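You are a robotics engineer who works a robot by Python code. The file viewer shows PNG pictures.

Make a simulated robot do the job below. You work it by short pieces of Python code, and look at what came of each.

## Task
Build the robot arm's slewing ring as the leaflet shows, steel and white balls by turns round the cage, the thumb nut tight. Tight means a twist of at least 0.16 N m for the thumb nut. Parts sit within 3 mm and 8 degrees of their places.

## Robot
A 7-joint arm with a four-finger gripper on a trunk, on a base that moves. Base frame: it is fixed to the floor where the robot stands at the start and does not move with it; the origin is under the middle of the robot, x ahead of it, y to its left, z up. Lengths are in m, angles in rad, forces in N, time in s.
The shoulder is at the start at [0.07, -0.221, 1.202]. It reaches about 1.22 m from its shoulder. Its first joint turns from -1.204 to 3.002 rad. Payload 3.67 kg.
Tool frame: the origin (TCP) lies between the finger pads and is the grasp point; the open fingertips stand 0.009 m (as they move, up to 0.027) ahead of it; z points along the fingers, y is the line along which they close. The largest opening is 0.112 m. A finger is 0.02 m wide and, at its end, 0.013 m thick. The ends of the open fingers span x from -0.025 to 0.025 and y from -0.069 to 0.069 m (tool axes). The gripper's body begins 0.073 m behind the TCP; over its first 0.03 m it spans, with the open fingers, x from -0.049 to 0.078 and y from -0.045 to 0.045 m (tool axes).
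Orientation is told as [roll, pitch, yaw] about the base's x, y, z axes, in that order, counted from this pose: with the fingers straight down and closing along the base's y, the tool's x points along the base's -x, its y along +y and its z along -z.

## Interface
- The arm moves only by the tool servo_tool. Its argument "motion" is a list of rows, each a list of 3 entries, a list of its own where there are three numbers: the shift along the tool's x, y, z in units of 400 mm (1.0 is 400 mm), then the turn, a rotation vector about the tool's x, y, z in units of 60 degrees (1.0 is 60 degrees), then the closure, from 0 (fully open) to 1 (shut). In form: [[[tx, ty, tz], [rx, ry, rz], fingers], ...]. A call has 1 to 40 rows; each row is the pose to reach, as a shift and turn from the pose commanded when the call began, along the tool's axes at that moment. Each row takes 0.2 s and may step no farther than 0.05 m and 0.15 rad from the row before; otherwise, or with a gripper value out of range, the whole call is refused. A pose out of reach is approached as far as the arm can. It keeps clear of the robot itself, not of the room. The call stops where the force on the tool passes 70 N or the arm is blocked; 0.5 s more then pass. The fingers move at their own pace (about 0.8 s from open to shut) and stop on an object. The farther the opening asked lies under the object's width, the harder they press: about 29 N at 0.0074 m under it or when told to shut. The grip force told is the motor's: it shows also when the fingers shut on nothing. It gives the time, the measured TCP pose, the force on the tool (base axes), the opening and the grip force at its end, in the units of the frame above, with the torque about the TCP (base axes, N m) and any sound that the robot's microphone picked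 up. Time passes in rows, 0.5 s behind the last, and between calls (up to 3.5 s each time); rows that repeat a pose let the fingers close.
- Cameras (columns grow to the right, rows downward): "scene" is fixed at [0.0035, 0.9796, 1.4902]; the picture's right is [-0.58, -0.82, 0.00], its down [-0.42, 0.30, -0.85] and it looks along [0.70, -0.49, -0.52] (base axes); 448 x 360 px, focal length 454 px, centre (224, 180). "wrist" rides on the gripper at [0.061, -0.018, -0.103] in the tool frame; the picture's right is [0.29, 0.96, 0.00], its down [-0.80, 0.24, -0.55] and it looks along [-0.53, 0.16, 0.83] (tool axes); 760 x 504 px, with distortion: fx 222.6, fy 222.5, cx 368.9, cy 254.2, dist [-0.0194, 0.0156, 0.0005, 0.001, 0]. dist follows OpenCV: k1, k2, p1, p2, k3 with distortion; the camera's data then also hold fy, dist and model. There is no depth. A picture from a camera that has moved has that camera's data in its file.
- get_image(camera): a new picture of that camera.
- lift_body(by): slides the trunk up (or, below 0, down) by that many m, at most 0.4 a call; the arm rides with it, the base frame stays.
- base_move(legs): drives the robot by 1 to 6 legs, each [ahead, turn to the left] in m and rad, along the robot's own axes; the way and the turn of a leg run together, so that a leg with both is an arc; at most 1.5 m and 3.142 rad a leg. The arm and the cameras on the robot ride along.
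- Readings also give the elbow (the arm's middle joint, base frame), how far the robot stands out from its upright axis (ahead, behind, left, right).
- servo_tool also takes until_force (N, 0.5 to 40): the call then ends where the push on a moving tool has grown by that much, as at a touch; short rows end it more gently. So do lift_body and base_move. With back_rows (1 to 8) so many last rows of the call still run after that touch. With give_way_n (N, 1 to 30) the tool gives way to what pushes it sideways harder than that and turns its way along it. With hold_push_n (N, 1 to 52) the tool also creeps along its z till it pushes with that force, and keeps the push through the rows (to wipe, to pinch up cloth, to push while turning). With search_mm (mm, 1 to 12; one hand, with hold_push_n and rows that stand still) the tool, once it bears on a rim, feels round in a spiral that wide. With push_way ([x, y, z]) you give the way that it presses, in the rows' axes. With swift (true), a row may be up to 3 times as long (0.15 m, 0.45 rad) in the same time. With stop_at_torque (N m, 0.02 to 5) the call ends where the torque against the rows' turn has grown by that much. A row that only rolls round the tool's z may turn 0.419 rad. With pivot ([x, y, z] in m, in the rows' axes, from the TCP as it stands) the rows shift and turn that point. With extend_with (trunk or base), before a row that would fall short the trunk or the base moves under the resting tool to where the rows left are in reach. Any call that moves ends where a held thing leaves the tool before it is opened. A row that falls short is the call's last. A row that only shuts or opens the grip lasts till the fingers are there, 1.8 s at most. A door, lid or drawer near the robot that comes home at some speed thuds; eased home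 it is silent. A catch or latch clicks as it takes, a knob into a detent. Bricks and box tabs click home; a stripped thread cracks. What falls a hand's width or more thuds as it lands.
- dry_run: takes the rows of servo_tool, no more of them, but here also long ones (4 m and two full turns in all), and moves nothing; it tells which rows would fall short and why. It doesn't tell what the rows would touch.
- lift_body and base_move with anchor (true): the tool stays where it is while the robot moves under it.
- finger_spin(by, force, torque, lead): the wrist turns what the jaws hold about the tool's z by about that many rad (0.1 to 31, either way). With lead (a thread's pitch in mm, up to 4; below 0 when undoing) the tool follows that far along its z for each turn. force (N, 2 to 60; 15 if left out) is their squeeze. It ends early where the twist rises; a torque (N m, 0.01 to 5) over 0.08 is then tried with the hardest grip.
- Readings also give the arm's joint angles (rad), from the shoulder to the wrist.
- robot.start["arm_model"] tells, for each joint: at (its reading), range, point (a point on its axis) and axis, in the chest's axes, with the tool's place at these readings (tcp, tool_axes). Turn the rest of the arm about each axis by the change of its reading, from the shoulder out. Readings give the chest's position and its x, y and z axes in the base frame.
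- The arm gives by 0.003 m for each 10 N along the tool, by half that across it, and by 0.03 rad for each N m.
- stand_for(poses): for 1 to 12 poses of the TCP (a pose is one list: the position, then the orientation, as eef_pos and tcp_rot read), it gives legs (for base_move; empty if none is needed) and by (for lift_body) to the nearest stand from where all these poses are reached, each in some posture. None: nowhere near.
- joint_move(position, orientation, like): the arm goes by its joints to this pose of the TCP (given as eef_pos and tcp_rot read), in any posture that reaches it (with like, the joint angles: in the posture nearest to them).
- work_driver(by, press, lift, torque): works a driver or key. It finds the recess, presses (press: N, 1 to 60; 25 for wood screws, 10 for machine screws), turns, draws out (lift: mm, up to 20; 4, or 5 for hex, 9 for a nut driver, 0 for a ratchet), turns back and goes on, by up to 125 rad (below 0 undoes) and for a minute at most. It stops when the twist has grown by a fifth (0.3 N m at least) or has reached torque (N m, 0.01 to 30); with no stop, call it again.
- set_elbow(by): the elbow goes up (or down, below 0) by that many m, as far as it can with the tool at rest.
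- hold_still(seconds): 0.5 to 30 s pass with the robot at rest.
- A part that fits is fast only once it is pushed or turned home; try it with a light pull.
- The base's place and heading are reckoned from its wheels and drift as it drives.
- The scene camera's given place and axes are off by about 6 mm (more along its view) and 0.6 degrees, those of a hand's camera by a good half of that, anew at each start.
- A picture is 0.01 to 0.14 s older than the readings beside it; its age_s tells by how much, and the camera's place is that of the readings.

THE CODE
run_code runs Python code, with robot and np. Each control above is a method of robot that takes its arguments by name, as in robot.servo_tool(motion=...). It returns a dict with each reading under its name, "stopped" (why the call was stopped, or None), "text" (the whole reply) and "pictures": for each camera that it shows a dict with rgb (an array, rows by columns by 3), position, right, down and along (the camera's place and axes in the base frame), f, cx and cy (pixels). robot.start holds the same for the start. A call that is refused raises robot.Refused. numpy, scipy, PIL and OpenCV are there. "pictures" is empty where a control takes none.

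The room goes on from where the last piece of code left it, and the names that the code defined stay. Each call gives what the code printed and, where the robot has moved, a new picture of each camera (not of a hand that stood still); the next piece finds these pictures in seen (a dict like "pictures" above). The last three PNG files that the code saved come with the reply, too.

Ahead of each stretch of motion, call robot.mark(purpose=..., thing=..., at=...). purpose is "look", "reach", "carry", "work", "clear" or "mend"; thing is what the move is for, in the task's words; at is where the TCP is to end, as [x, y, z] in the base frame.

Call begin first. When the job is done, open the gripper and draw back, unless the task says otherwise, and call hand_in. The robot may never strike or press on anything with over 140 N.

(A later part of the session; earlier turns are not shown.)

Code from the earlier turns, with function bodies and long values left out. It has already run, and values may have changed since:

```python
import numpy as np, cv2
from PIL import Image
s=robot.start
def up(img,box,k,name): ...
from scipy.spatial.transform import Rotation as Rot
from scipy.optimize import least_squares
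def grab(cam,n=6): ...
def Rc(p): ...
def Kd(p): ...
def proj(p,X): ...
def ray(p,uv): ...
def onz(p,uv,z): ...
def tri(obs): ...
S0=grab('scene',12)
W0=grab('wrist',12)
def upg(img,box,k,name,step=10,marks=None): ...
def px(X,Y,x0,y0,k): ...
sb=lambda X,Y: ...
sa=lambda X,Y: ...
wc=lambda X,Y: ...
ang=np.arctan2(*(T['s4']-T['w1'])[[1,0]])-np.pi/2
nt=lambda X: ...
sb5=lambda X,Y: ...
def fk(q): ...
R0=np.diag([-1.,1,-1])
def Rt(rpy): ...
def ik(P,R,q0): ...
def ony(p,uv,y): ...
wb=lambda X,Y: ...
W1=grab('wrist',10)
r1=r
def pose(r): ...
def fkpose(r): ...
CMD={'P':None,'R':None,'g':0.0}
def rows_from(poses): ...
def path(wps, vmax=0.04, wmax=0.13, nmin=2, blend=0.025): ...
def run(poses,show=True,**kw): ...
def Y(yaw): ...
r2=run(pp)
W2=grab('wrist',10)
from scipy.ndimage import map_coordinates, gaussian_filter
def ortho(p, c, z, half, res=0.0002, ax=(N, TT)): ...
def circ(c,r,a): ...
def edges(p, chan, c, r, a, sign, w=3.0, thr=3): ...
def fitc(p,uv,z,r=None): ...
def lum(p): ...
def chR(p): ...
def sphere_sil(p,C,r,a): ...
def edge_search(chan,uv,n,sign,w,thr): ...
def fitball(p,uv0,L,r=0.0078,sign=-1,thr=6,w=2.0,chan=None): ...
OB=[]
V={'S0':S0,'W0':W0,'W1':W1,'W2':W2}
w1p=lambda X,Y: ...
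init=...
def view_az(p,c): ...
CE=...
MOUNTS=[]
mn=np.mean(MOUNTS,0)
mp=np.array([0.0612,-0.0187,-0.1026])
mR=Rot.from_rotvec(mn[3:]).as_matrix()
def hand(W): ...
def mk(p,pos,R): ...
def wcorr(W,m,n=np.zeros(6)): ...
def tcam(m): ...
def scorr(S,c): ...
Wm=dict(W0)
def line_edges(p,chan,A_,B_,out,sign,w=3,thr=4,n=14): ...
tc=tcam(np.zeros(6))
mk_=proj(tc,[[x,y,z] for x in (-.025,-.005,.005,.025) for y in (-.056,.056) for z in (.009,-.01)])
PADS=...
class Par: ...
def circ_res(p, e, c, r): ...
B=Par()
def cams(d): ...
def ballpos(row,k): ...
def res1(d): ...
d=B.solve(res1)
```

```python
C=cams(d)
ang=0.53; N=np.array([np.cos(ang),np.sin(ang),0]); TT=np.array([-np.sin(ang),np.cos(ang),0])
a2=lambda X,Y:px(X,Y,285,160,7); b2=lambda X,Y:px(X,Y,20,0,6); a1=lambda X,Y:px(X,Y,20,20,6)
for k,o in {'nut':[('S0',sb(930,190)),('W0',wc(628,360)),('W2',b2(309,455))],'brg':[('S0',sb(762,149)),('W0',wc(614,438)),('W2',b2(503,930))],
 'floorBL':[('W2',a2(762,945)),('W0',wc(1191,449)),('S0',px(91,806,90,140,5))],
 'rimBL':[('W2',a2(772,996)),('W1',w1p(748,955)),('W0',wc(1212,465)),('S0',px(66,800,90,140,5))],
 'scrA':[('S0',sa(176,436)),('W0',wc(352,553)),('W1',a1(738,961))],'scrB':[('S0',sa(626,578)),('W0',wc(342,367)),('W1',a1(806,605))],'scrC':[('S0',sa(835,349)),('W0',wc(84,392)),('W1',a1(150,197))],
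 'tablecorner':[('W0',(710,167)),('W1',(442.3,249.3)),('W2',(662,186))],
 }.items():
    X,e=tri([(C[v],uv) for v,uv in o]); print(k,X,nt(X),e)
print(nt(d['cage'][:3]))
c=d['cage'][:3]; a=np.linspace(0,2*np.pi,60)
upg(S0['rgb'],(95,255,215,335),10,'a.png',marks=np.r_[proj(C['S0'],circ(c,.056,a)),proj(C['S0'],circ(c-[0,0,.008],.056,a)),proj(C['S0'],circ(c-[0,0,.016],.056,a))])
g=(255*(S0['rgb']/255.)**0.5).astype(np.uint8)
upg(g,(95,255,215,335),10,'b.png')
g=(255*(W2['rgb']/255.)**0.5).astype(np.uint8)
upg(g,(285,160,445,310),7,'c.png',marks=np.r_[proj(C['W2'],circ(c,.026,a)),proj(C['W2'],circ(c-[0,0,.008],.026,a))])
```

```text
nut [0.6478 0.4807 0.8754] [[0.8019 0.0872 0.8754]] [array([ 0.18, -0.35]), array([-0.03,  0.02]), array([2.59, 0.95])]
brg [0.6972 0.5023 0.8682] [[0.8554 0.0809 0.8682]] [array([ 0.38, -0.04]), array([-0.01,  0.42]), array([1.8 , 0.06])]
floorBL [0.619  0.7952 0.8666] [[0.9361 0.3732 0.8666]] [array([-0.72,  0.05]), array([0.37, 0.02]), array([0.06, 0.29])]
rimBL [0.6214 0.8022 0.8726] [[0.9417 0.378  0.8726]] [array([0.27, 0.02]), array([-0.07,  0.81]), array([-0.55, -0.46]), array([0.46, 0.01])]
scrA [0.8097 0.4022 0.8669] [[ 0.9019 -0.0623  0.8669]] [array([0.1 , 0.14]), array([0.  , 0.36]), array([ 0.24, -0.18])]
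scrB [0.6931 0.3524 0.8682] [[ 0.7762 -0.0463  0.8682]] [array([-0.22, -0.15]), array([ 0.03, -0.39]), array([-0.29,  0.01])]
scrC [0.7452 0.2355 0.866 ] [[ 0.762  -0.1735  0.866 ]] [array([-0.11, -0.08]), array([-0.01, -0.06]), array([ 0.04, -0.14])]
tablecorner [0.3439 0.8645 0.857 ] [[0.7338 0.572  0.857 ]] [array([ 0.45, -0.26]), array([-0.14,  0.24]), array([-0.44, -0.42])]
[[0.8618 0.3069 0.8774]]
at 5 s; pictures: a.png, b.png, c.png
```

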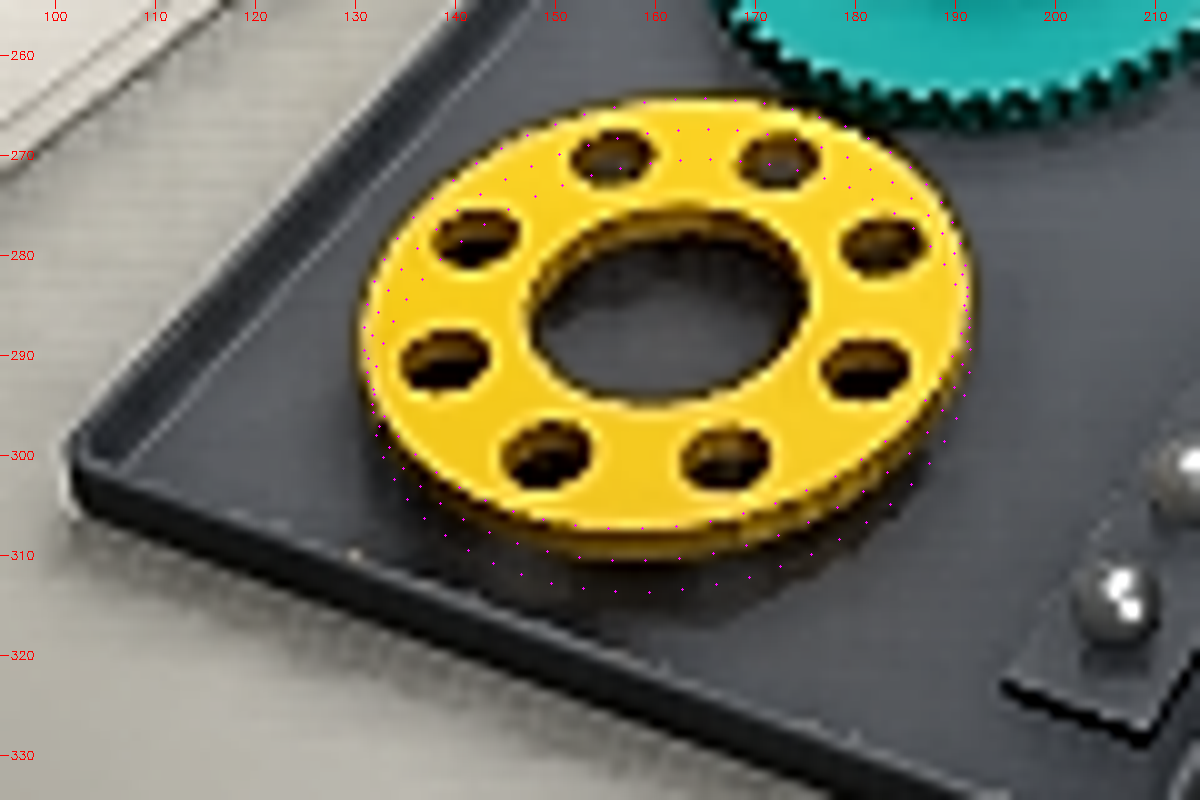

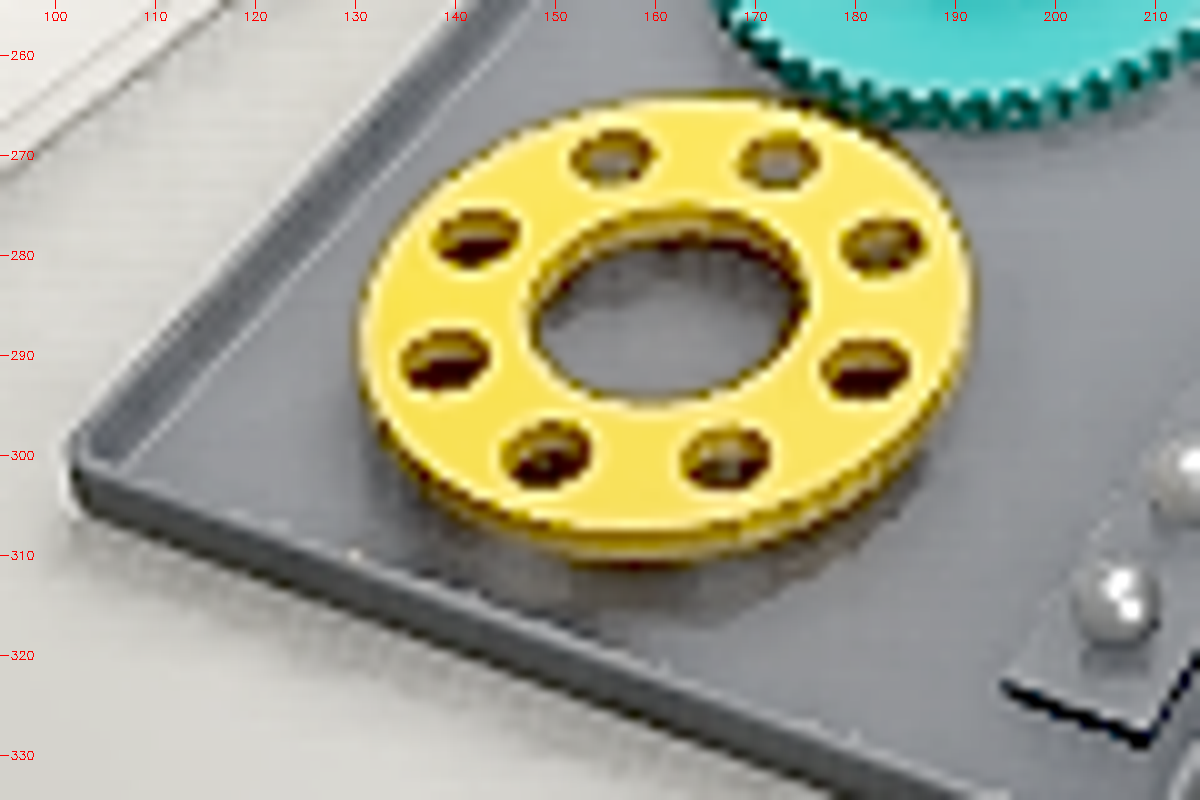

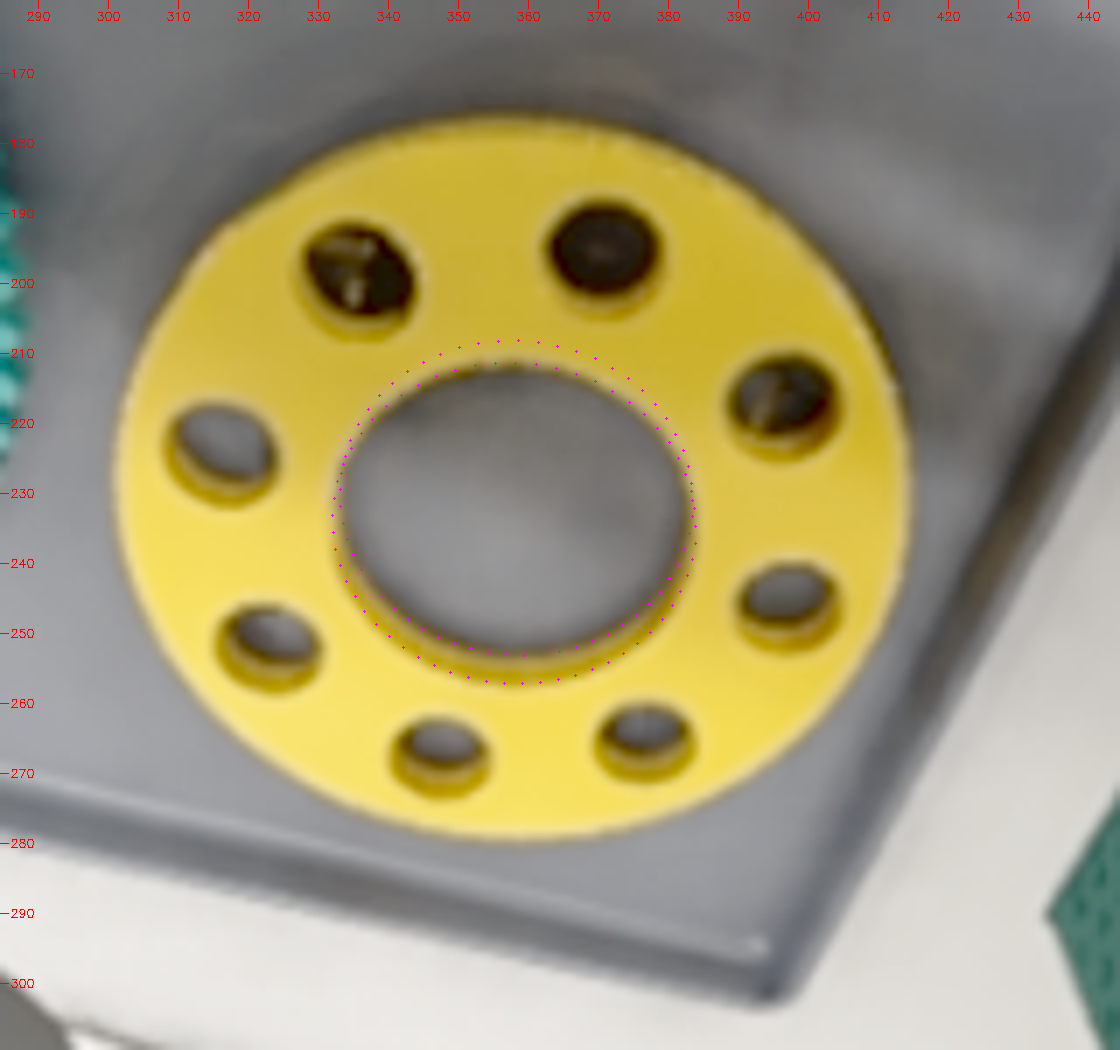

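```python
def NT(n,t,z): return n*N+t*TT+np.array([0,0,z])
def orthog(p,c,z,half,res,gam=0.6,step=0.01):
    im=ortho(p,c,z,half,res,(N,TT)); im=(255*(im/255.)**gam).astype(np.uint8).copy()
    hx,hy=(half,half) if np.isscalar(half) else half; n0,t0=c@N,c@TT
    for t in np.arange(np.ceil((t0-hy)/step),(t0+hy)/step)*step:
        X=int(round((t0+hy-t)/res)); cv2.line(im,(X,0),(X,10),(255,0,0),1); cv2.putText(im,'%d'%round(t*1000),(X-12,22),0,.35,(255,0,0),1)
    for n in np.arange(np.ceil((n0-hx)/step),(n0+hx)/step)*step:
        Yy=int(round((n0+hx-n)/res)); cv2.line(im,(0,Yy),(10,Yy),(255,0,0),1); cv2.putText(im,'%d'%round(n*1000),(12,Yy+4),0,.35,(255,0,0),1)
    return im
ims=[orthog(C[v],NT(0.84,0.30,0),0.872,(0.04,0.10),0.00016) for v in ('W2','S0','W1')]
Image.fromarray(np.vstack(ims)).save('a.png')
# gear: teeth top from several views
ims=[orthog(C[v],NT(0.86,0.18,0),0.872,(0.07,0.07),0.00022) for v in ('W2','S0','W1','W0')]
Image.fromarray(np.vstack([np.hstack(ims[:2]),np.hstack(ims[2:])])).save('b.png')
```

```text
at 5 s; pictures: a.png, b.png
```

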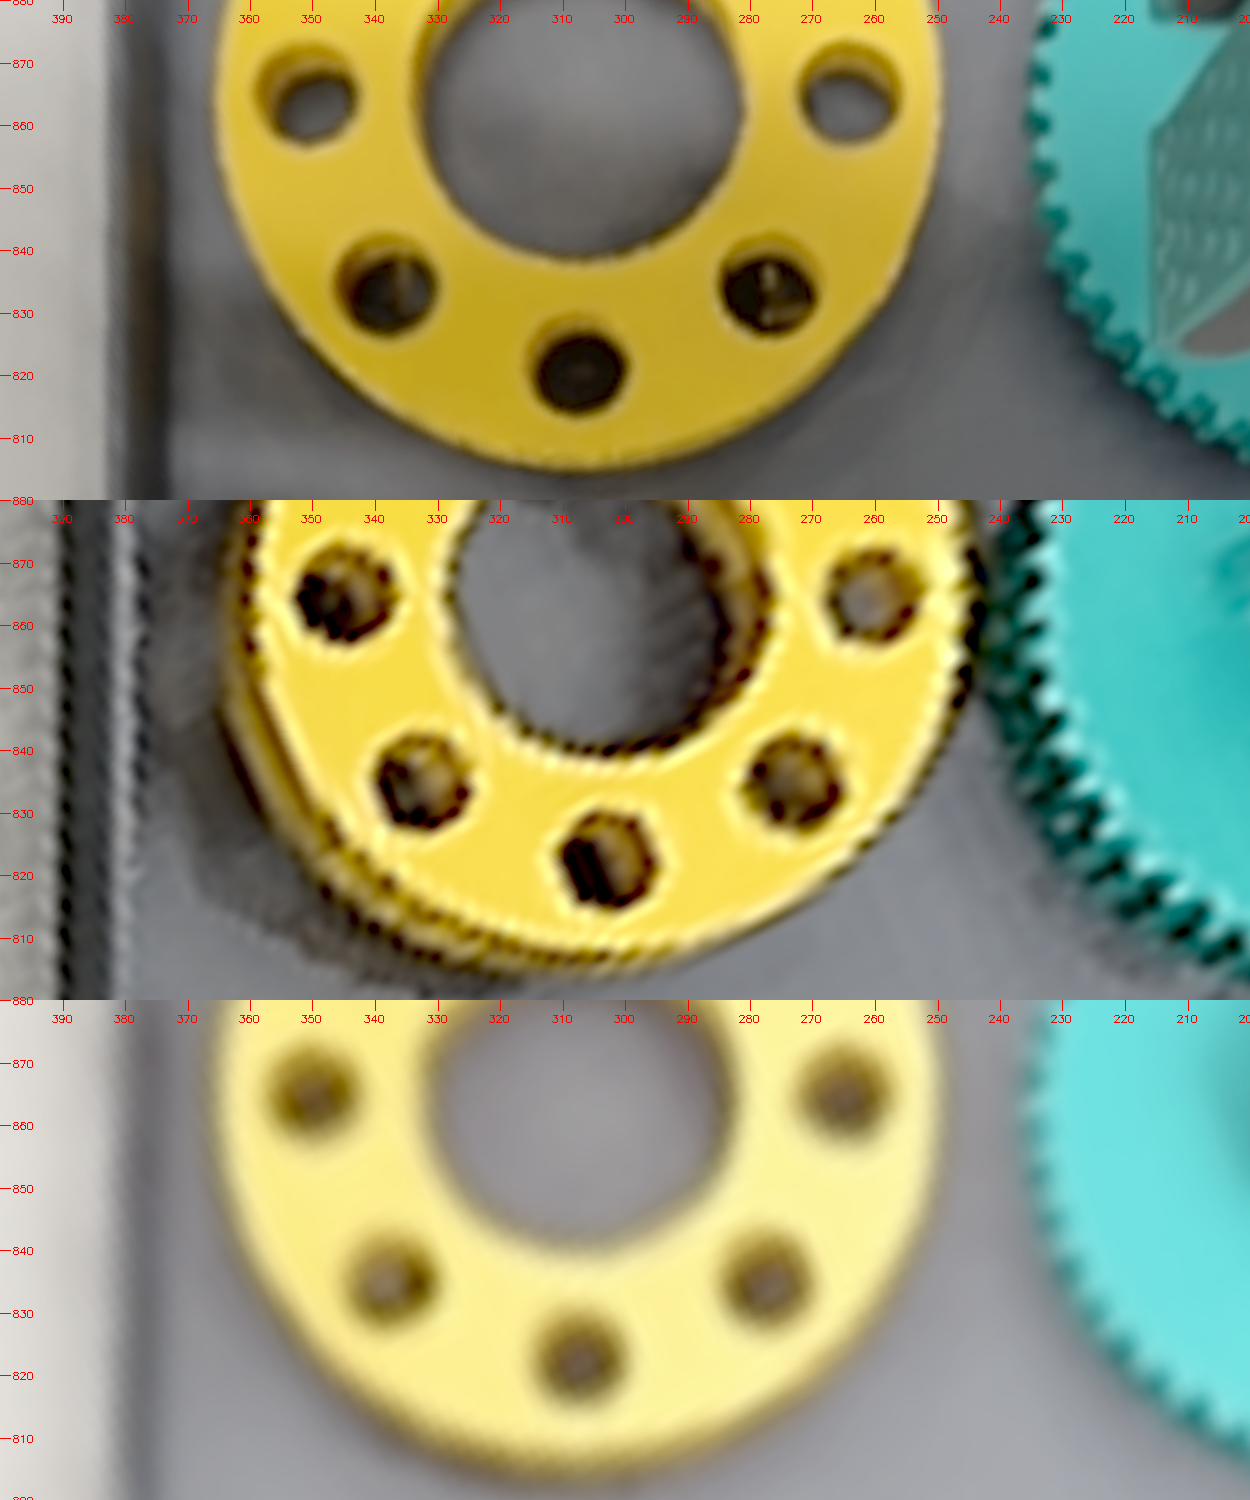

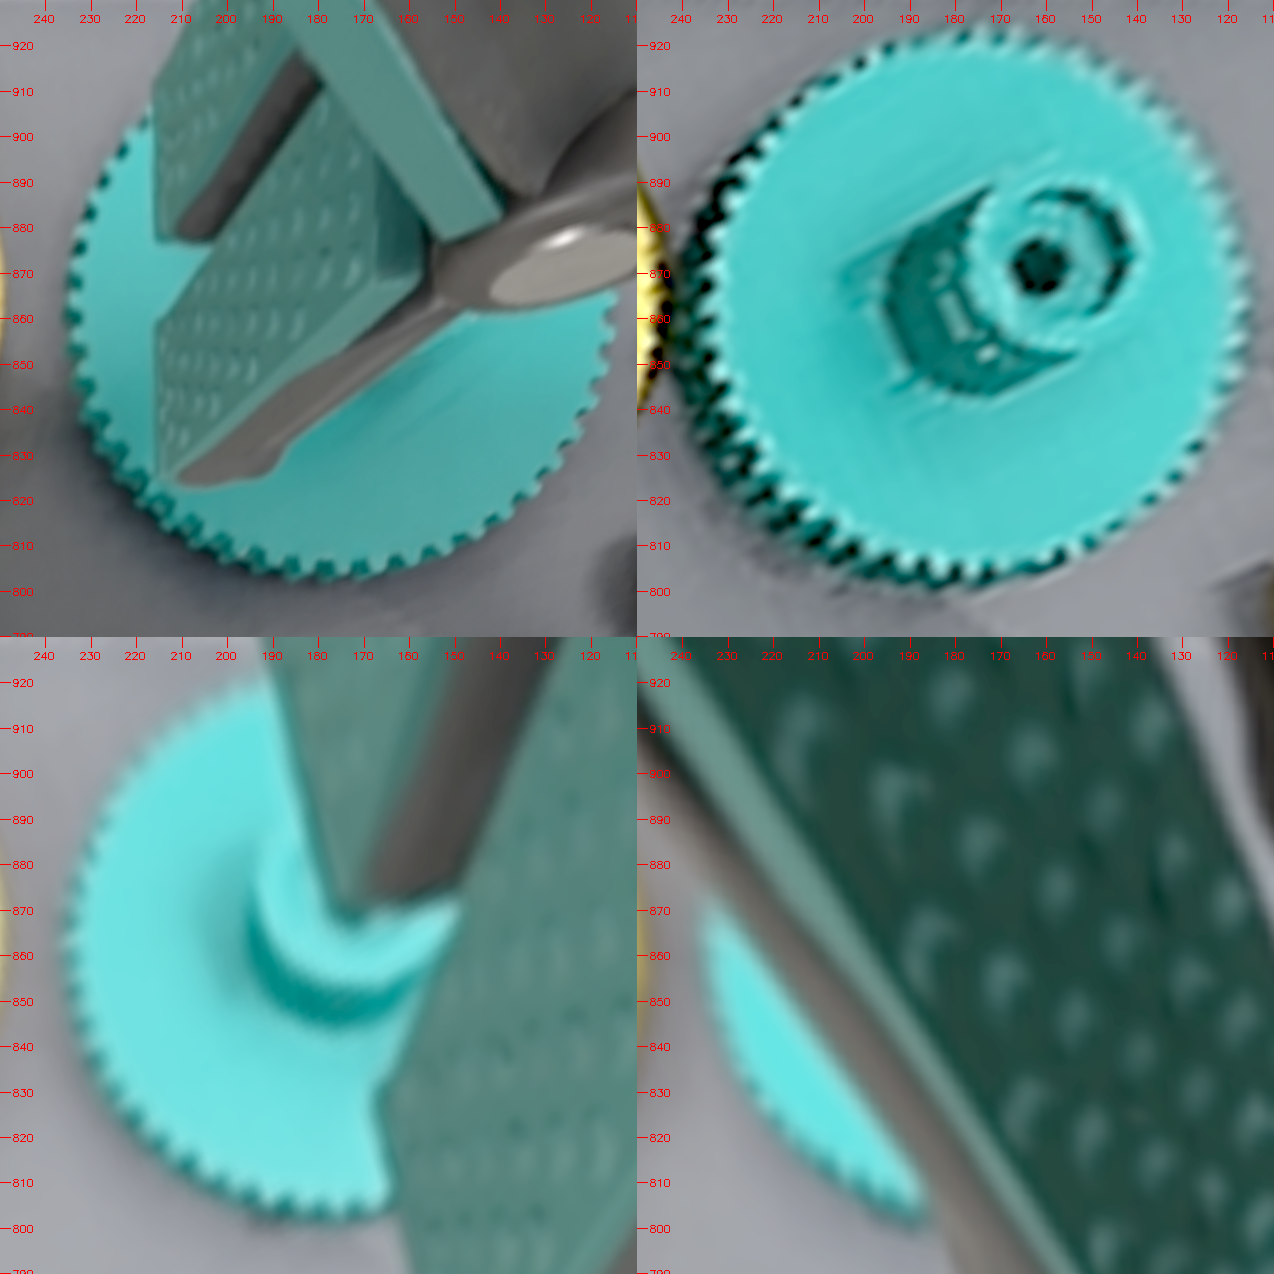

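```python
def hinfo(W):
    P,R=hand(W); print('hand',P,nt(P)[0],'rpy',Rot.from_matrix(R@R0).as_euler('xyz'),'minus cmd',(P-CMD['P'])*1000,Rot.from_matrix(R@CMD['R'].T).as_rotvec()); return P,R
hinfo(W2)
yc=ang+0.03; ax=np.array([np.cos(yc),np.sin(yc),0])
cg=d['cage'][:3].copy()
tgt=cg-(0.025+0.022)*ax; tgt[2]=cg[2]+0.009+0.008
r3=run(path([(tgt,Y(yc),0.0)],vmax=0.03)); W3=grab('wrist',10); S3=grab('scene',6)
hinfo(W3)
```

```text
hand [0.5536 0.6753 0.97  ] [0.819  0.3027 0.97  ] rpy [-0.005   0.0037  0.5375] minus cmd [ 0.5026 -0.2742 -0.016 ] [-0.0062  0.0006  0.0014]
t 6.9 stop None eef [0.548, 0.6762, 0.894] [-0.004, 0.003, 0.559] cmd [0.5486 0.6755 0.8944] F [0.1, -0.5, 0.0] T [0.05, 0.01, 0.02] gap 0.112 gf 0.1 q [1.88, 0.07, 1.031, 1.648, 1.883, 1.059, -1.529] {}
hand [0.5485 0.6749 0.8928] [0.8144 0.305  0.8928] rpy [-0.003   0.0019  0.5604] minus cmd [-0.1071 -0.5875 -1.5643] [-0.0036 -0.      0.0004]
at 7 s; pictures: scene, wrist
```

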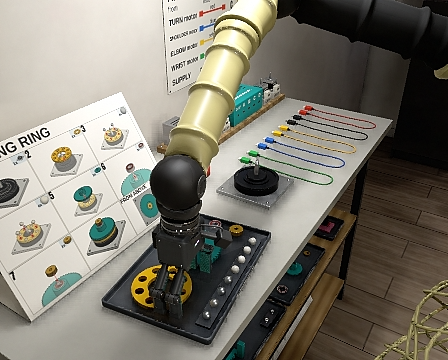

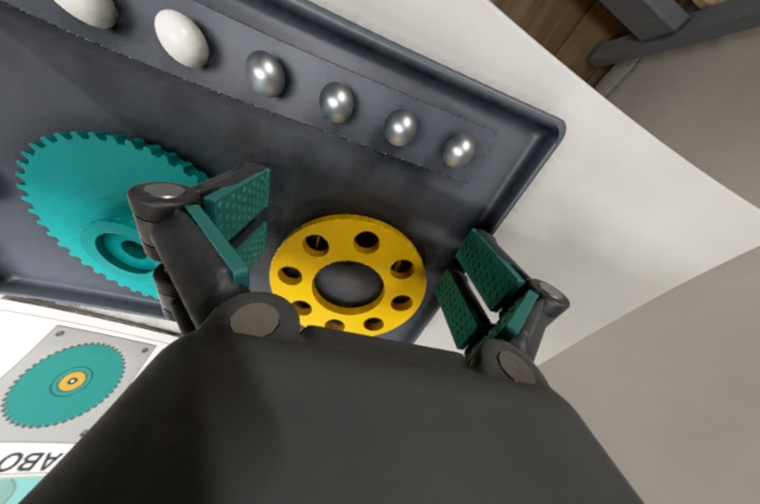

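```python
def cage_edges(v,p,c,yaw,pockets=range(8),outer=None,w=2.0,rad=None):
    rad=d['rad'] if rad is None else rad
    out=[]; az=view_az(p,c)
    aa=az+np.linspace(-1.4,1.4,50) if outer is None else az+np.array(outer)
    out.append((v,'cage_o',edges(p,chR(p),c,rad[0],aa,-1,w=w+.5,thr=8)))
    out.append((v,'cage_i',edges(p,chR(p),c,rad[1],az+np.pi+np.linspace(-1.1,1.1,24),1,w=w+.5,thr=8)))
    for k in pockets:
        cc=c+rad[2]*np.array([np.cos(yaw+k*np.pi/4),np.sin(yaw+k*np.pi/4),0]); a=view_az(p,cc)
        out.append((v,'pk%d'%k,edges(p,chR(p),cc,rad[3],a+np.pi+np.linspace(-1.2,1.2,14),1,w=w,thr=8)))
    return out
V['W3']=W3; B.add('W3',np.zeros(6),[.0006]*3+[.001]*3); B.add('biasW3',[0.],[.3])
p=wcorr(W3,d['m'])
ce=cage_edges('W3',p,cg,d['cage'][3],pockets=[1,2,3,4,5,6,7],outer=np.r_[np.linspace(-1.5,-.9,14),np.linspace(.7,1.5,18)])
CE+=ce
c_,al,sd,n=fitball(p,proj(p,ballpos(d['row'],'w4'))[0],np.linalg.norm(ballpos(d['row'],'w4')-p['position']),w=3); print(c_,al*np.linalg.norm(ballpos(d['row'],'w4')-p['position'])*2,sd,n); OB.append(('W3','w4',c_,0.25))
d=B.solve(res1)
for k in d: print(k,d[k],B.sd[k])
C=cams(d); P,R=hand(W3); P=P+d['W3'][:3]
print('cage in tool',R.T@(d['cage'][:3]-P))
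upg(W3['rgb'],(255,195,455,345),6,'a.png',marks=np.concatenate([e for _,_,e in ce]))
upg((255*(W3['rgb']/255.)**.6).astype(np.uint8),(230,30,580,220),4,'b.png',20,marks=np.concatenate([sphere_sil(C['W3'],ballpos(d['row'],'s%d'%i),0.0075,np.linspace(0,6.28,24)) for i in (1,2,3,4)]))
```

```text
[183.3631  40.6239] 0.01579587694201984 0.1785718065577205 47
m [ 0.0017  0.0012 -0.0017 -0.005   0.0018 -0.001 ] [0.0004 0.0003 0.0009 0.0012 0.0017 0.0018]
sc [ 0.0085 -0.0106 -0.0057  0.0015 -0.0014 -0.0099] [0.003  0.0039 0.0041 0.004  0.004  0.0038]
W0 [ 0.0006 -0.0029  0.0003  0.0005 -0.0001 -0.008 ] [0.0013 0.0012 0.0007 0.0009 0.001  0.0017]
W1 [ 0.0002  0.0002  0.0001  0.0008 -0.0005 -0.0007] [0.0005 0.0005 0.0006 0.001  0.001  0.0009]
W2 [-0.0002  0.0001 -0.0009 -0.0007  0.0003  0.0008] [0.0004 0.0004 0.0005 0.0009 0.001  0.0009]
row [0.5956 0.4774 0.8731 0.5312 0.0321] [0.0006 0.0006 0.0012 0.0025 0.0001]
cage [0.5887 0.7009 0.8766 0.5304] [0.0006 0.0006 0.0012 0.0021]
rad [0.0564 0.0262 0.0422 0.008 ] [0.0002 0.0002 0.0001 0.0002]
pad [-0.0001  0.0001  0.0091] [0.0001 0.0003 0.0006]
biasS0 [0.1471] [0.1525]
biasW0 [-0.0948] [0.118]
biasW1 [-0.1121] [0.1002]
biasW2 [-0.1342] [0.1698]
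W3 [-0.0001 -0.0003  0.0003 -0.0005  0.0003 -0.0001] [0.0004 0.0004 0.0005 0.0009 0.001  0.0008]
biasW3 [0.1059] [0.234]
cage in tool [-0.0481  0.0009  0.0165]
at 7 s; pictures: a.png, b.png
```

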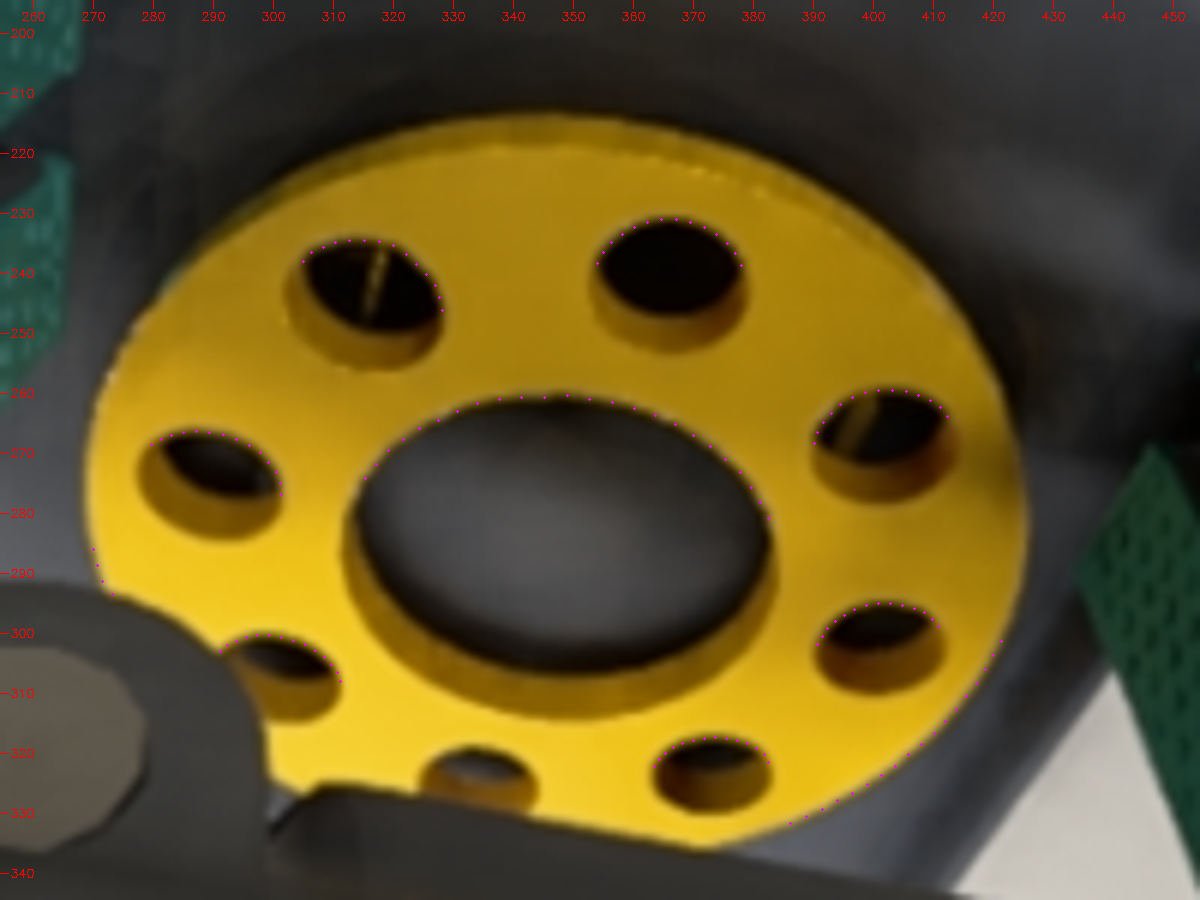

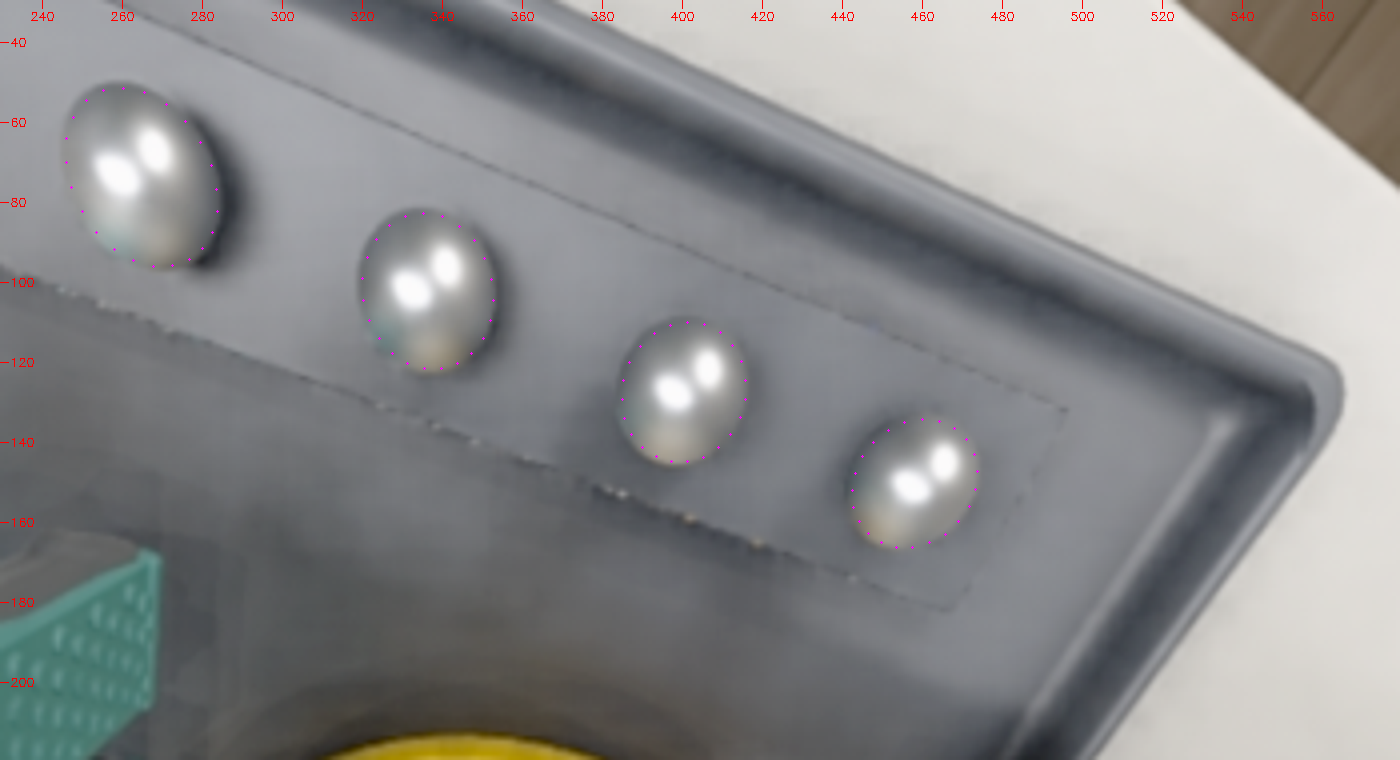

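```python
def toolshift(v): return CMD['P']+CMD['R']@np.array(v,float)
p1=toolshift([-0.003,0.0009,0.009]); p2=toolshift([-0.010,0.0009,0.012])
pp=path([(p1,Y(yc),0.0),(p2,Y(yc),0.0)],vmax=0.007,blend=0.004)
pp+=[(p2,Y(yc),0.0),(p2,Y(yc),0.12),(p2,Y(yc),0.12)]
r4=run(pp); W4=grab('wrist',8); hinfo(W4)
upg(W4['rgb'],(235,150,535,350),4,'a.png',20)
```

```text
t 8.9 stop None eef [0.5566, 0.6806, 0.8819] [-0.004, 0.003, 0.559] cmd [0.5566 0.6816 0.8824] F [-0.4, 0.5, 1.3] T [0.03, -0.01, -0.04] gap 0.1073 gf 28.1 q [1.861, 0.066, 1.025, 1.621, 1.878, 1.056, -1.546] {}
hand [0.5567 0.6797 0.8828] [0.8239 0.305  0.8828] rpy [-0.0054  0.001   0.5586] minus cmd [ 0.0892 -1.8965  0.4453] [-0.0051 -0.002  -0.0014]
at 9 s; pictures: scene, wrist, a.png
```

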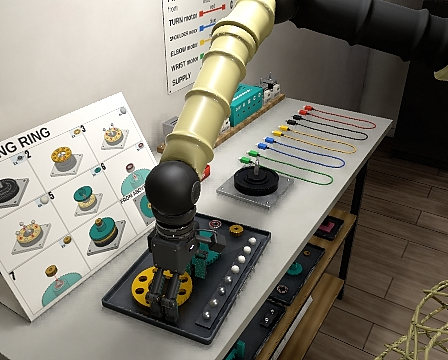

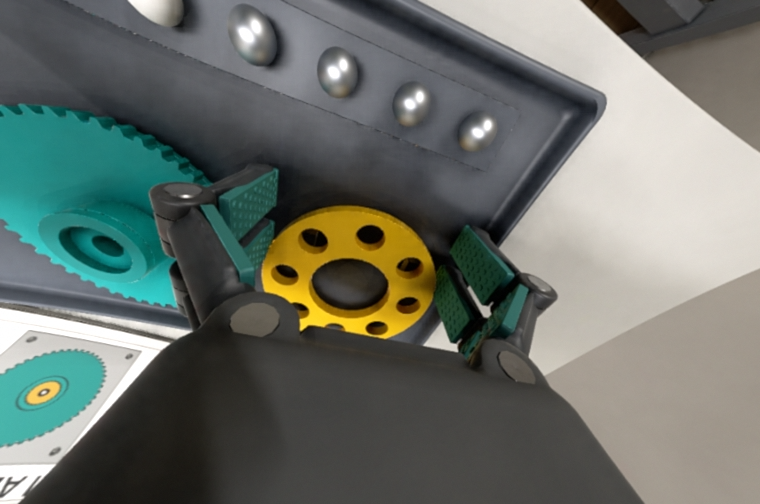

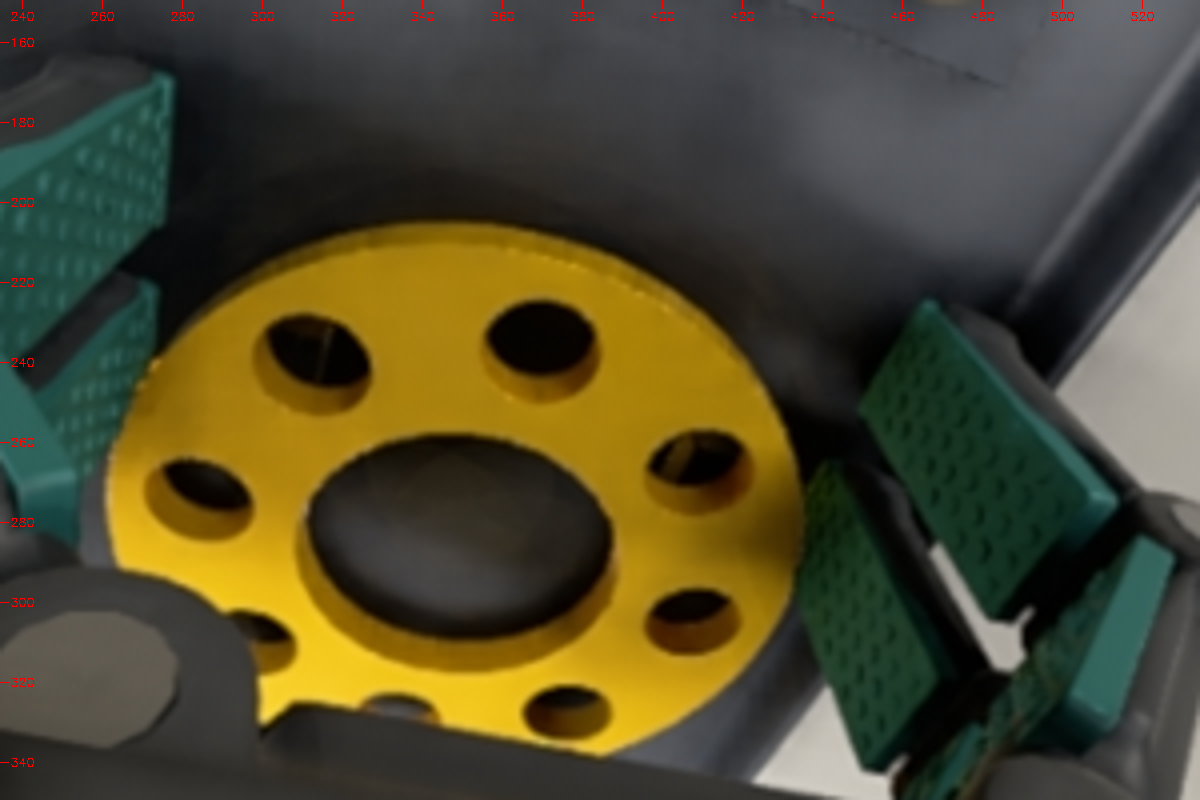

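```python
def held_cage(W,c0,yaw0,show=None):
    # fit in a frame that rides with the hand: x,y,z = R0 @ tool axes (z up)
    m=d['m']; p=mk(W,R0@(mp+m[:3]),R0@Rot.from_rotvec(m[3:]).as_matrix()@mR); x=np.r_[c0,yaw0,0,0]
    for it in range(3):
        Rm=Rot.from_rotvec([x[4],x[5],0]).as_matrix(); q=mk(W,Rm.T@(p['position']-x[:3]),Rm.T@Rc(p))
        ce=cage_edges('x',q,np.zeros(3),x[3],pockets=[1,2,3,4,5,6],outer=np.linspace(.7,1.1,12),w=3 if it==0 else 1.5)
        def f(x):
            Rm=Rot.from_rotvec([x[4],x[5],0]).as_matrix(); q=mk(W,Rm.T@(p['position']-x[:3]),Rm.T@Rc(p)); o=[]
            for _,k,e in ce:
                if len(e)<2: continue
                if k=='cage_o': o.append(circ_res(q,e,np.zeros(3),d['rad'][0]))
                elif k=='cage_i': o.append(circ_res(q,e,np.zeros(3),d['rad'][1]))
                else: a=x[3]+int(k[2])*np.pi/4; o.append(circ_res(q,e,d['rad'][2]*np.array([np.cos(a),np.sin(a),0]),d['rad'][3]))
            return np.concatenate(o)
        o=least_squares(f,x,loss='soft_l1',f_scale=.3,x_scale=1e-3); x=o.x
    if show: upg(W['rgb'],(235,150,535,350),4,show,20,marks=np.concatenate([e for _,_,e in ce]))
    return x,np.std(o.fun)
hc,sd=held_cage(W4,[0.039,0,-0.005],-0.03); print('held',hc,sd)
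tc=tcam(d['m']); a4=lambda X,Y:px(X,Y,235,150,4)
print('tips',ony(tc,[a4(922,299),a4(858,407),a4(822,461)],0.0537),ony(tc,[a4(176,78),a4(164,226),a4(158,288)],-0.0537))
pb,e=tri([(C['S0'],sa(512,292)),(C['W0'],wc(226,515)),(C['W1'],a1(385,655))]); print(pb,nt(pb),e)
pt,e=tri([(C['S0'],sa(520,140)),(C['W0'],wc(229,575)),(C['W1'],a1(215,655))]); print(pt,nt(pt),e)
sc_=np.array([[0.8097,0.4022],[0.7452,0.2355]]).mean(0); print('plate centre',sc_,'plate yaw',np.arctan2(.4022-.3524,.8097-.6931),np.arctan2(.3524-.2355,.6931-.7452)-np.pi/2)
for z in (0.886,):
    ims=[orthog(C[v],np.r_[sc_,0],z,(0.075,0.075),0.0003,0.5) for v in ('S0','W1','W0')]
    Image.fromarray(np.hstack(ims)).save('a.png')
```

```text
held [ 0.0376 -0.0001 -0.0046 -0.0311  0.0044 -0.0049] 0.13536527847045374
tips [[ 0.0244  0.0537  0.0136]
 [ 0.0048  0.0537  0.0135]
 [-0.0071  0.0537  0.0145]] [[ 0.0242 -0.0537  0.0149]
 [ 0.0034 -0.0537  0.0147]
 [-0.0063 -0.0537  0.0141]]
[0.7798 0.3186 0.895 ] [[ 0.8339 -0.1193  0.895 ]] [array([-0.06, -0.05]), array([-0.01,  0.36]), array([ 0.58, -0.45])]
[0.7776 0.3192 0.9375] [[ 0.8322 -0.1177  0.9375]] [array([0.11, 0.98]), array([ 0.37, -0.35]), array([-4.31, -0.1 ])]
plate centre [0.7774 0.3188] plate yaw 0.4036490363034879 0.4192556659846891
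at 9 s; pictures: a.png
```

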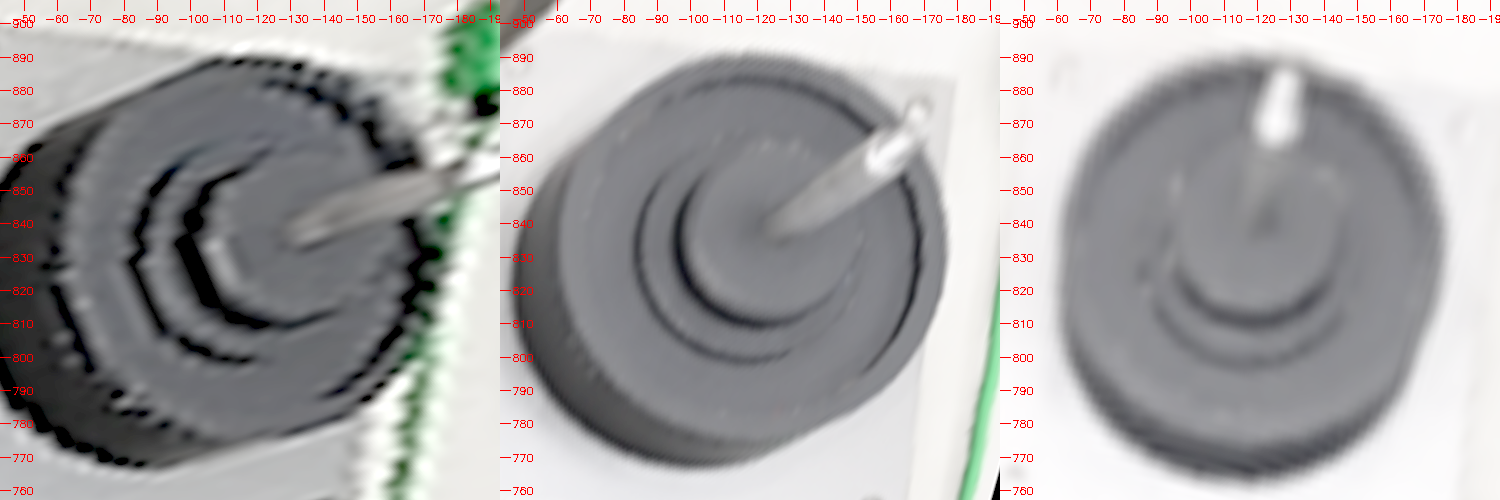

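```python
base=np.array([0.7780,0.3188,0.886]); yb=0.44
def ex(y): return np.array([np.cos(y),np.sin(y),0])
def ey(y): return np.array([-np.sin(y),np.cos(y),0])
tgt=base-0.0376*ex(yb); tgt[2]=0.975
robot.mark(purpose='carry',thing='cage',at=[float(tgt[0]),float(tgt[1]),0.90])
g=0.12
r5=run(path([(CMD['P']+[0,0,0.025],Y(yc),g)],vmax=0.015)+[] ,show=False) if False else None
up1=CMD['P']+[0,0,0.05]; mid=CMD['P']*0.7+tgt*0.3; mid[2]=0.98
pp=path([(up1,Y(yc),g),(mid,Y(yc*.7+yb*.3),g),(tgt,Y(yb),g)],vmax=0.03,blend=0.04)
print(len(pp)); r5=run(pp); W5=grab('wrist',10); S5=grab('scene',6); hinfo(W5)
print(held_cage(W5,hc[:3],hc[3]))
upg((255*(W5['rgb']/255.)**.6).astype(np.uint8),(235,120,495,350),5,'a.png',20)
```

```text
18
t 13.1 stop None eef [0.7432, 0.3032, 0.9743] [-0.004, 0.003, 0.437] cmd [0.744  0.3028 0.975 ] F [-0.4, 0.2, -0.3] T [0.0, 0.01, -0.02] gap 0.1073 gf 27.9 q [2.229, 0.892, 0.785, 2.274, 1.737, 1.143, -1.628] {}
hand [0.7426 0.3045 0.9745] [ 0.7947 -0.1126  0.9745] rpy [-0.0044  0.0045  0.4349] minus cmd [-1.3895  1.7569 -0.4563] [-0.0059  0.0022 -0.005 ]
(array([ 0.0377,  0.    , -0.0049, -0.0295,  0.0096, -0.0011]), np.float64(0.3547712641791166))
at 13 s; pictures: scene, wrist, a.png
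```

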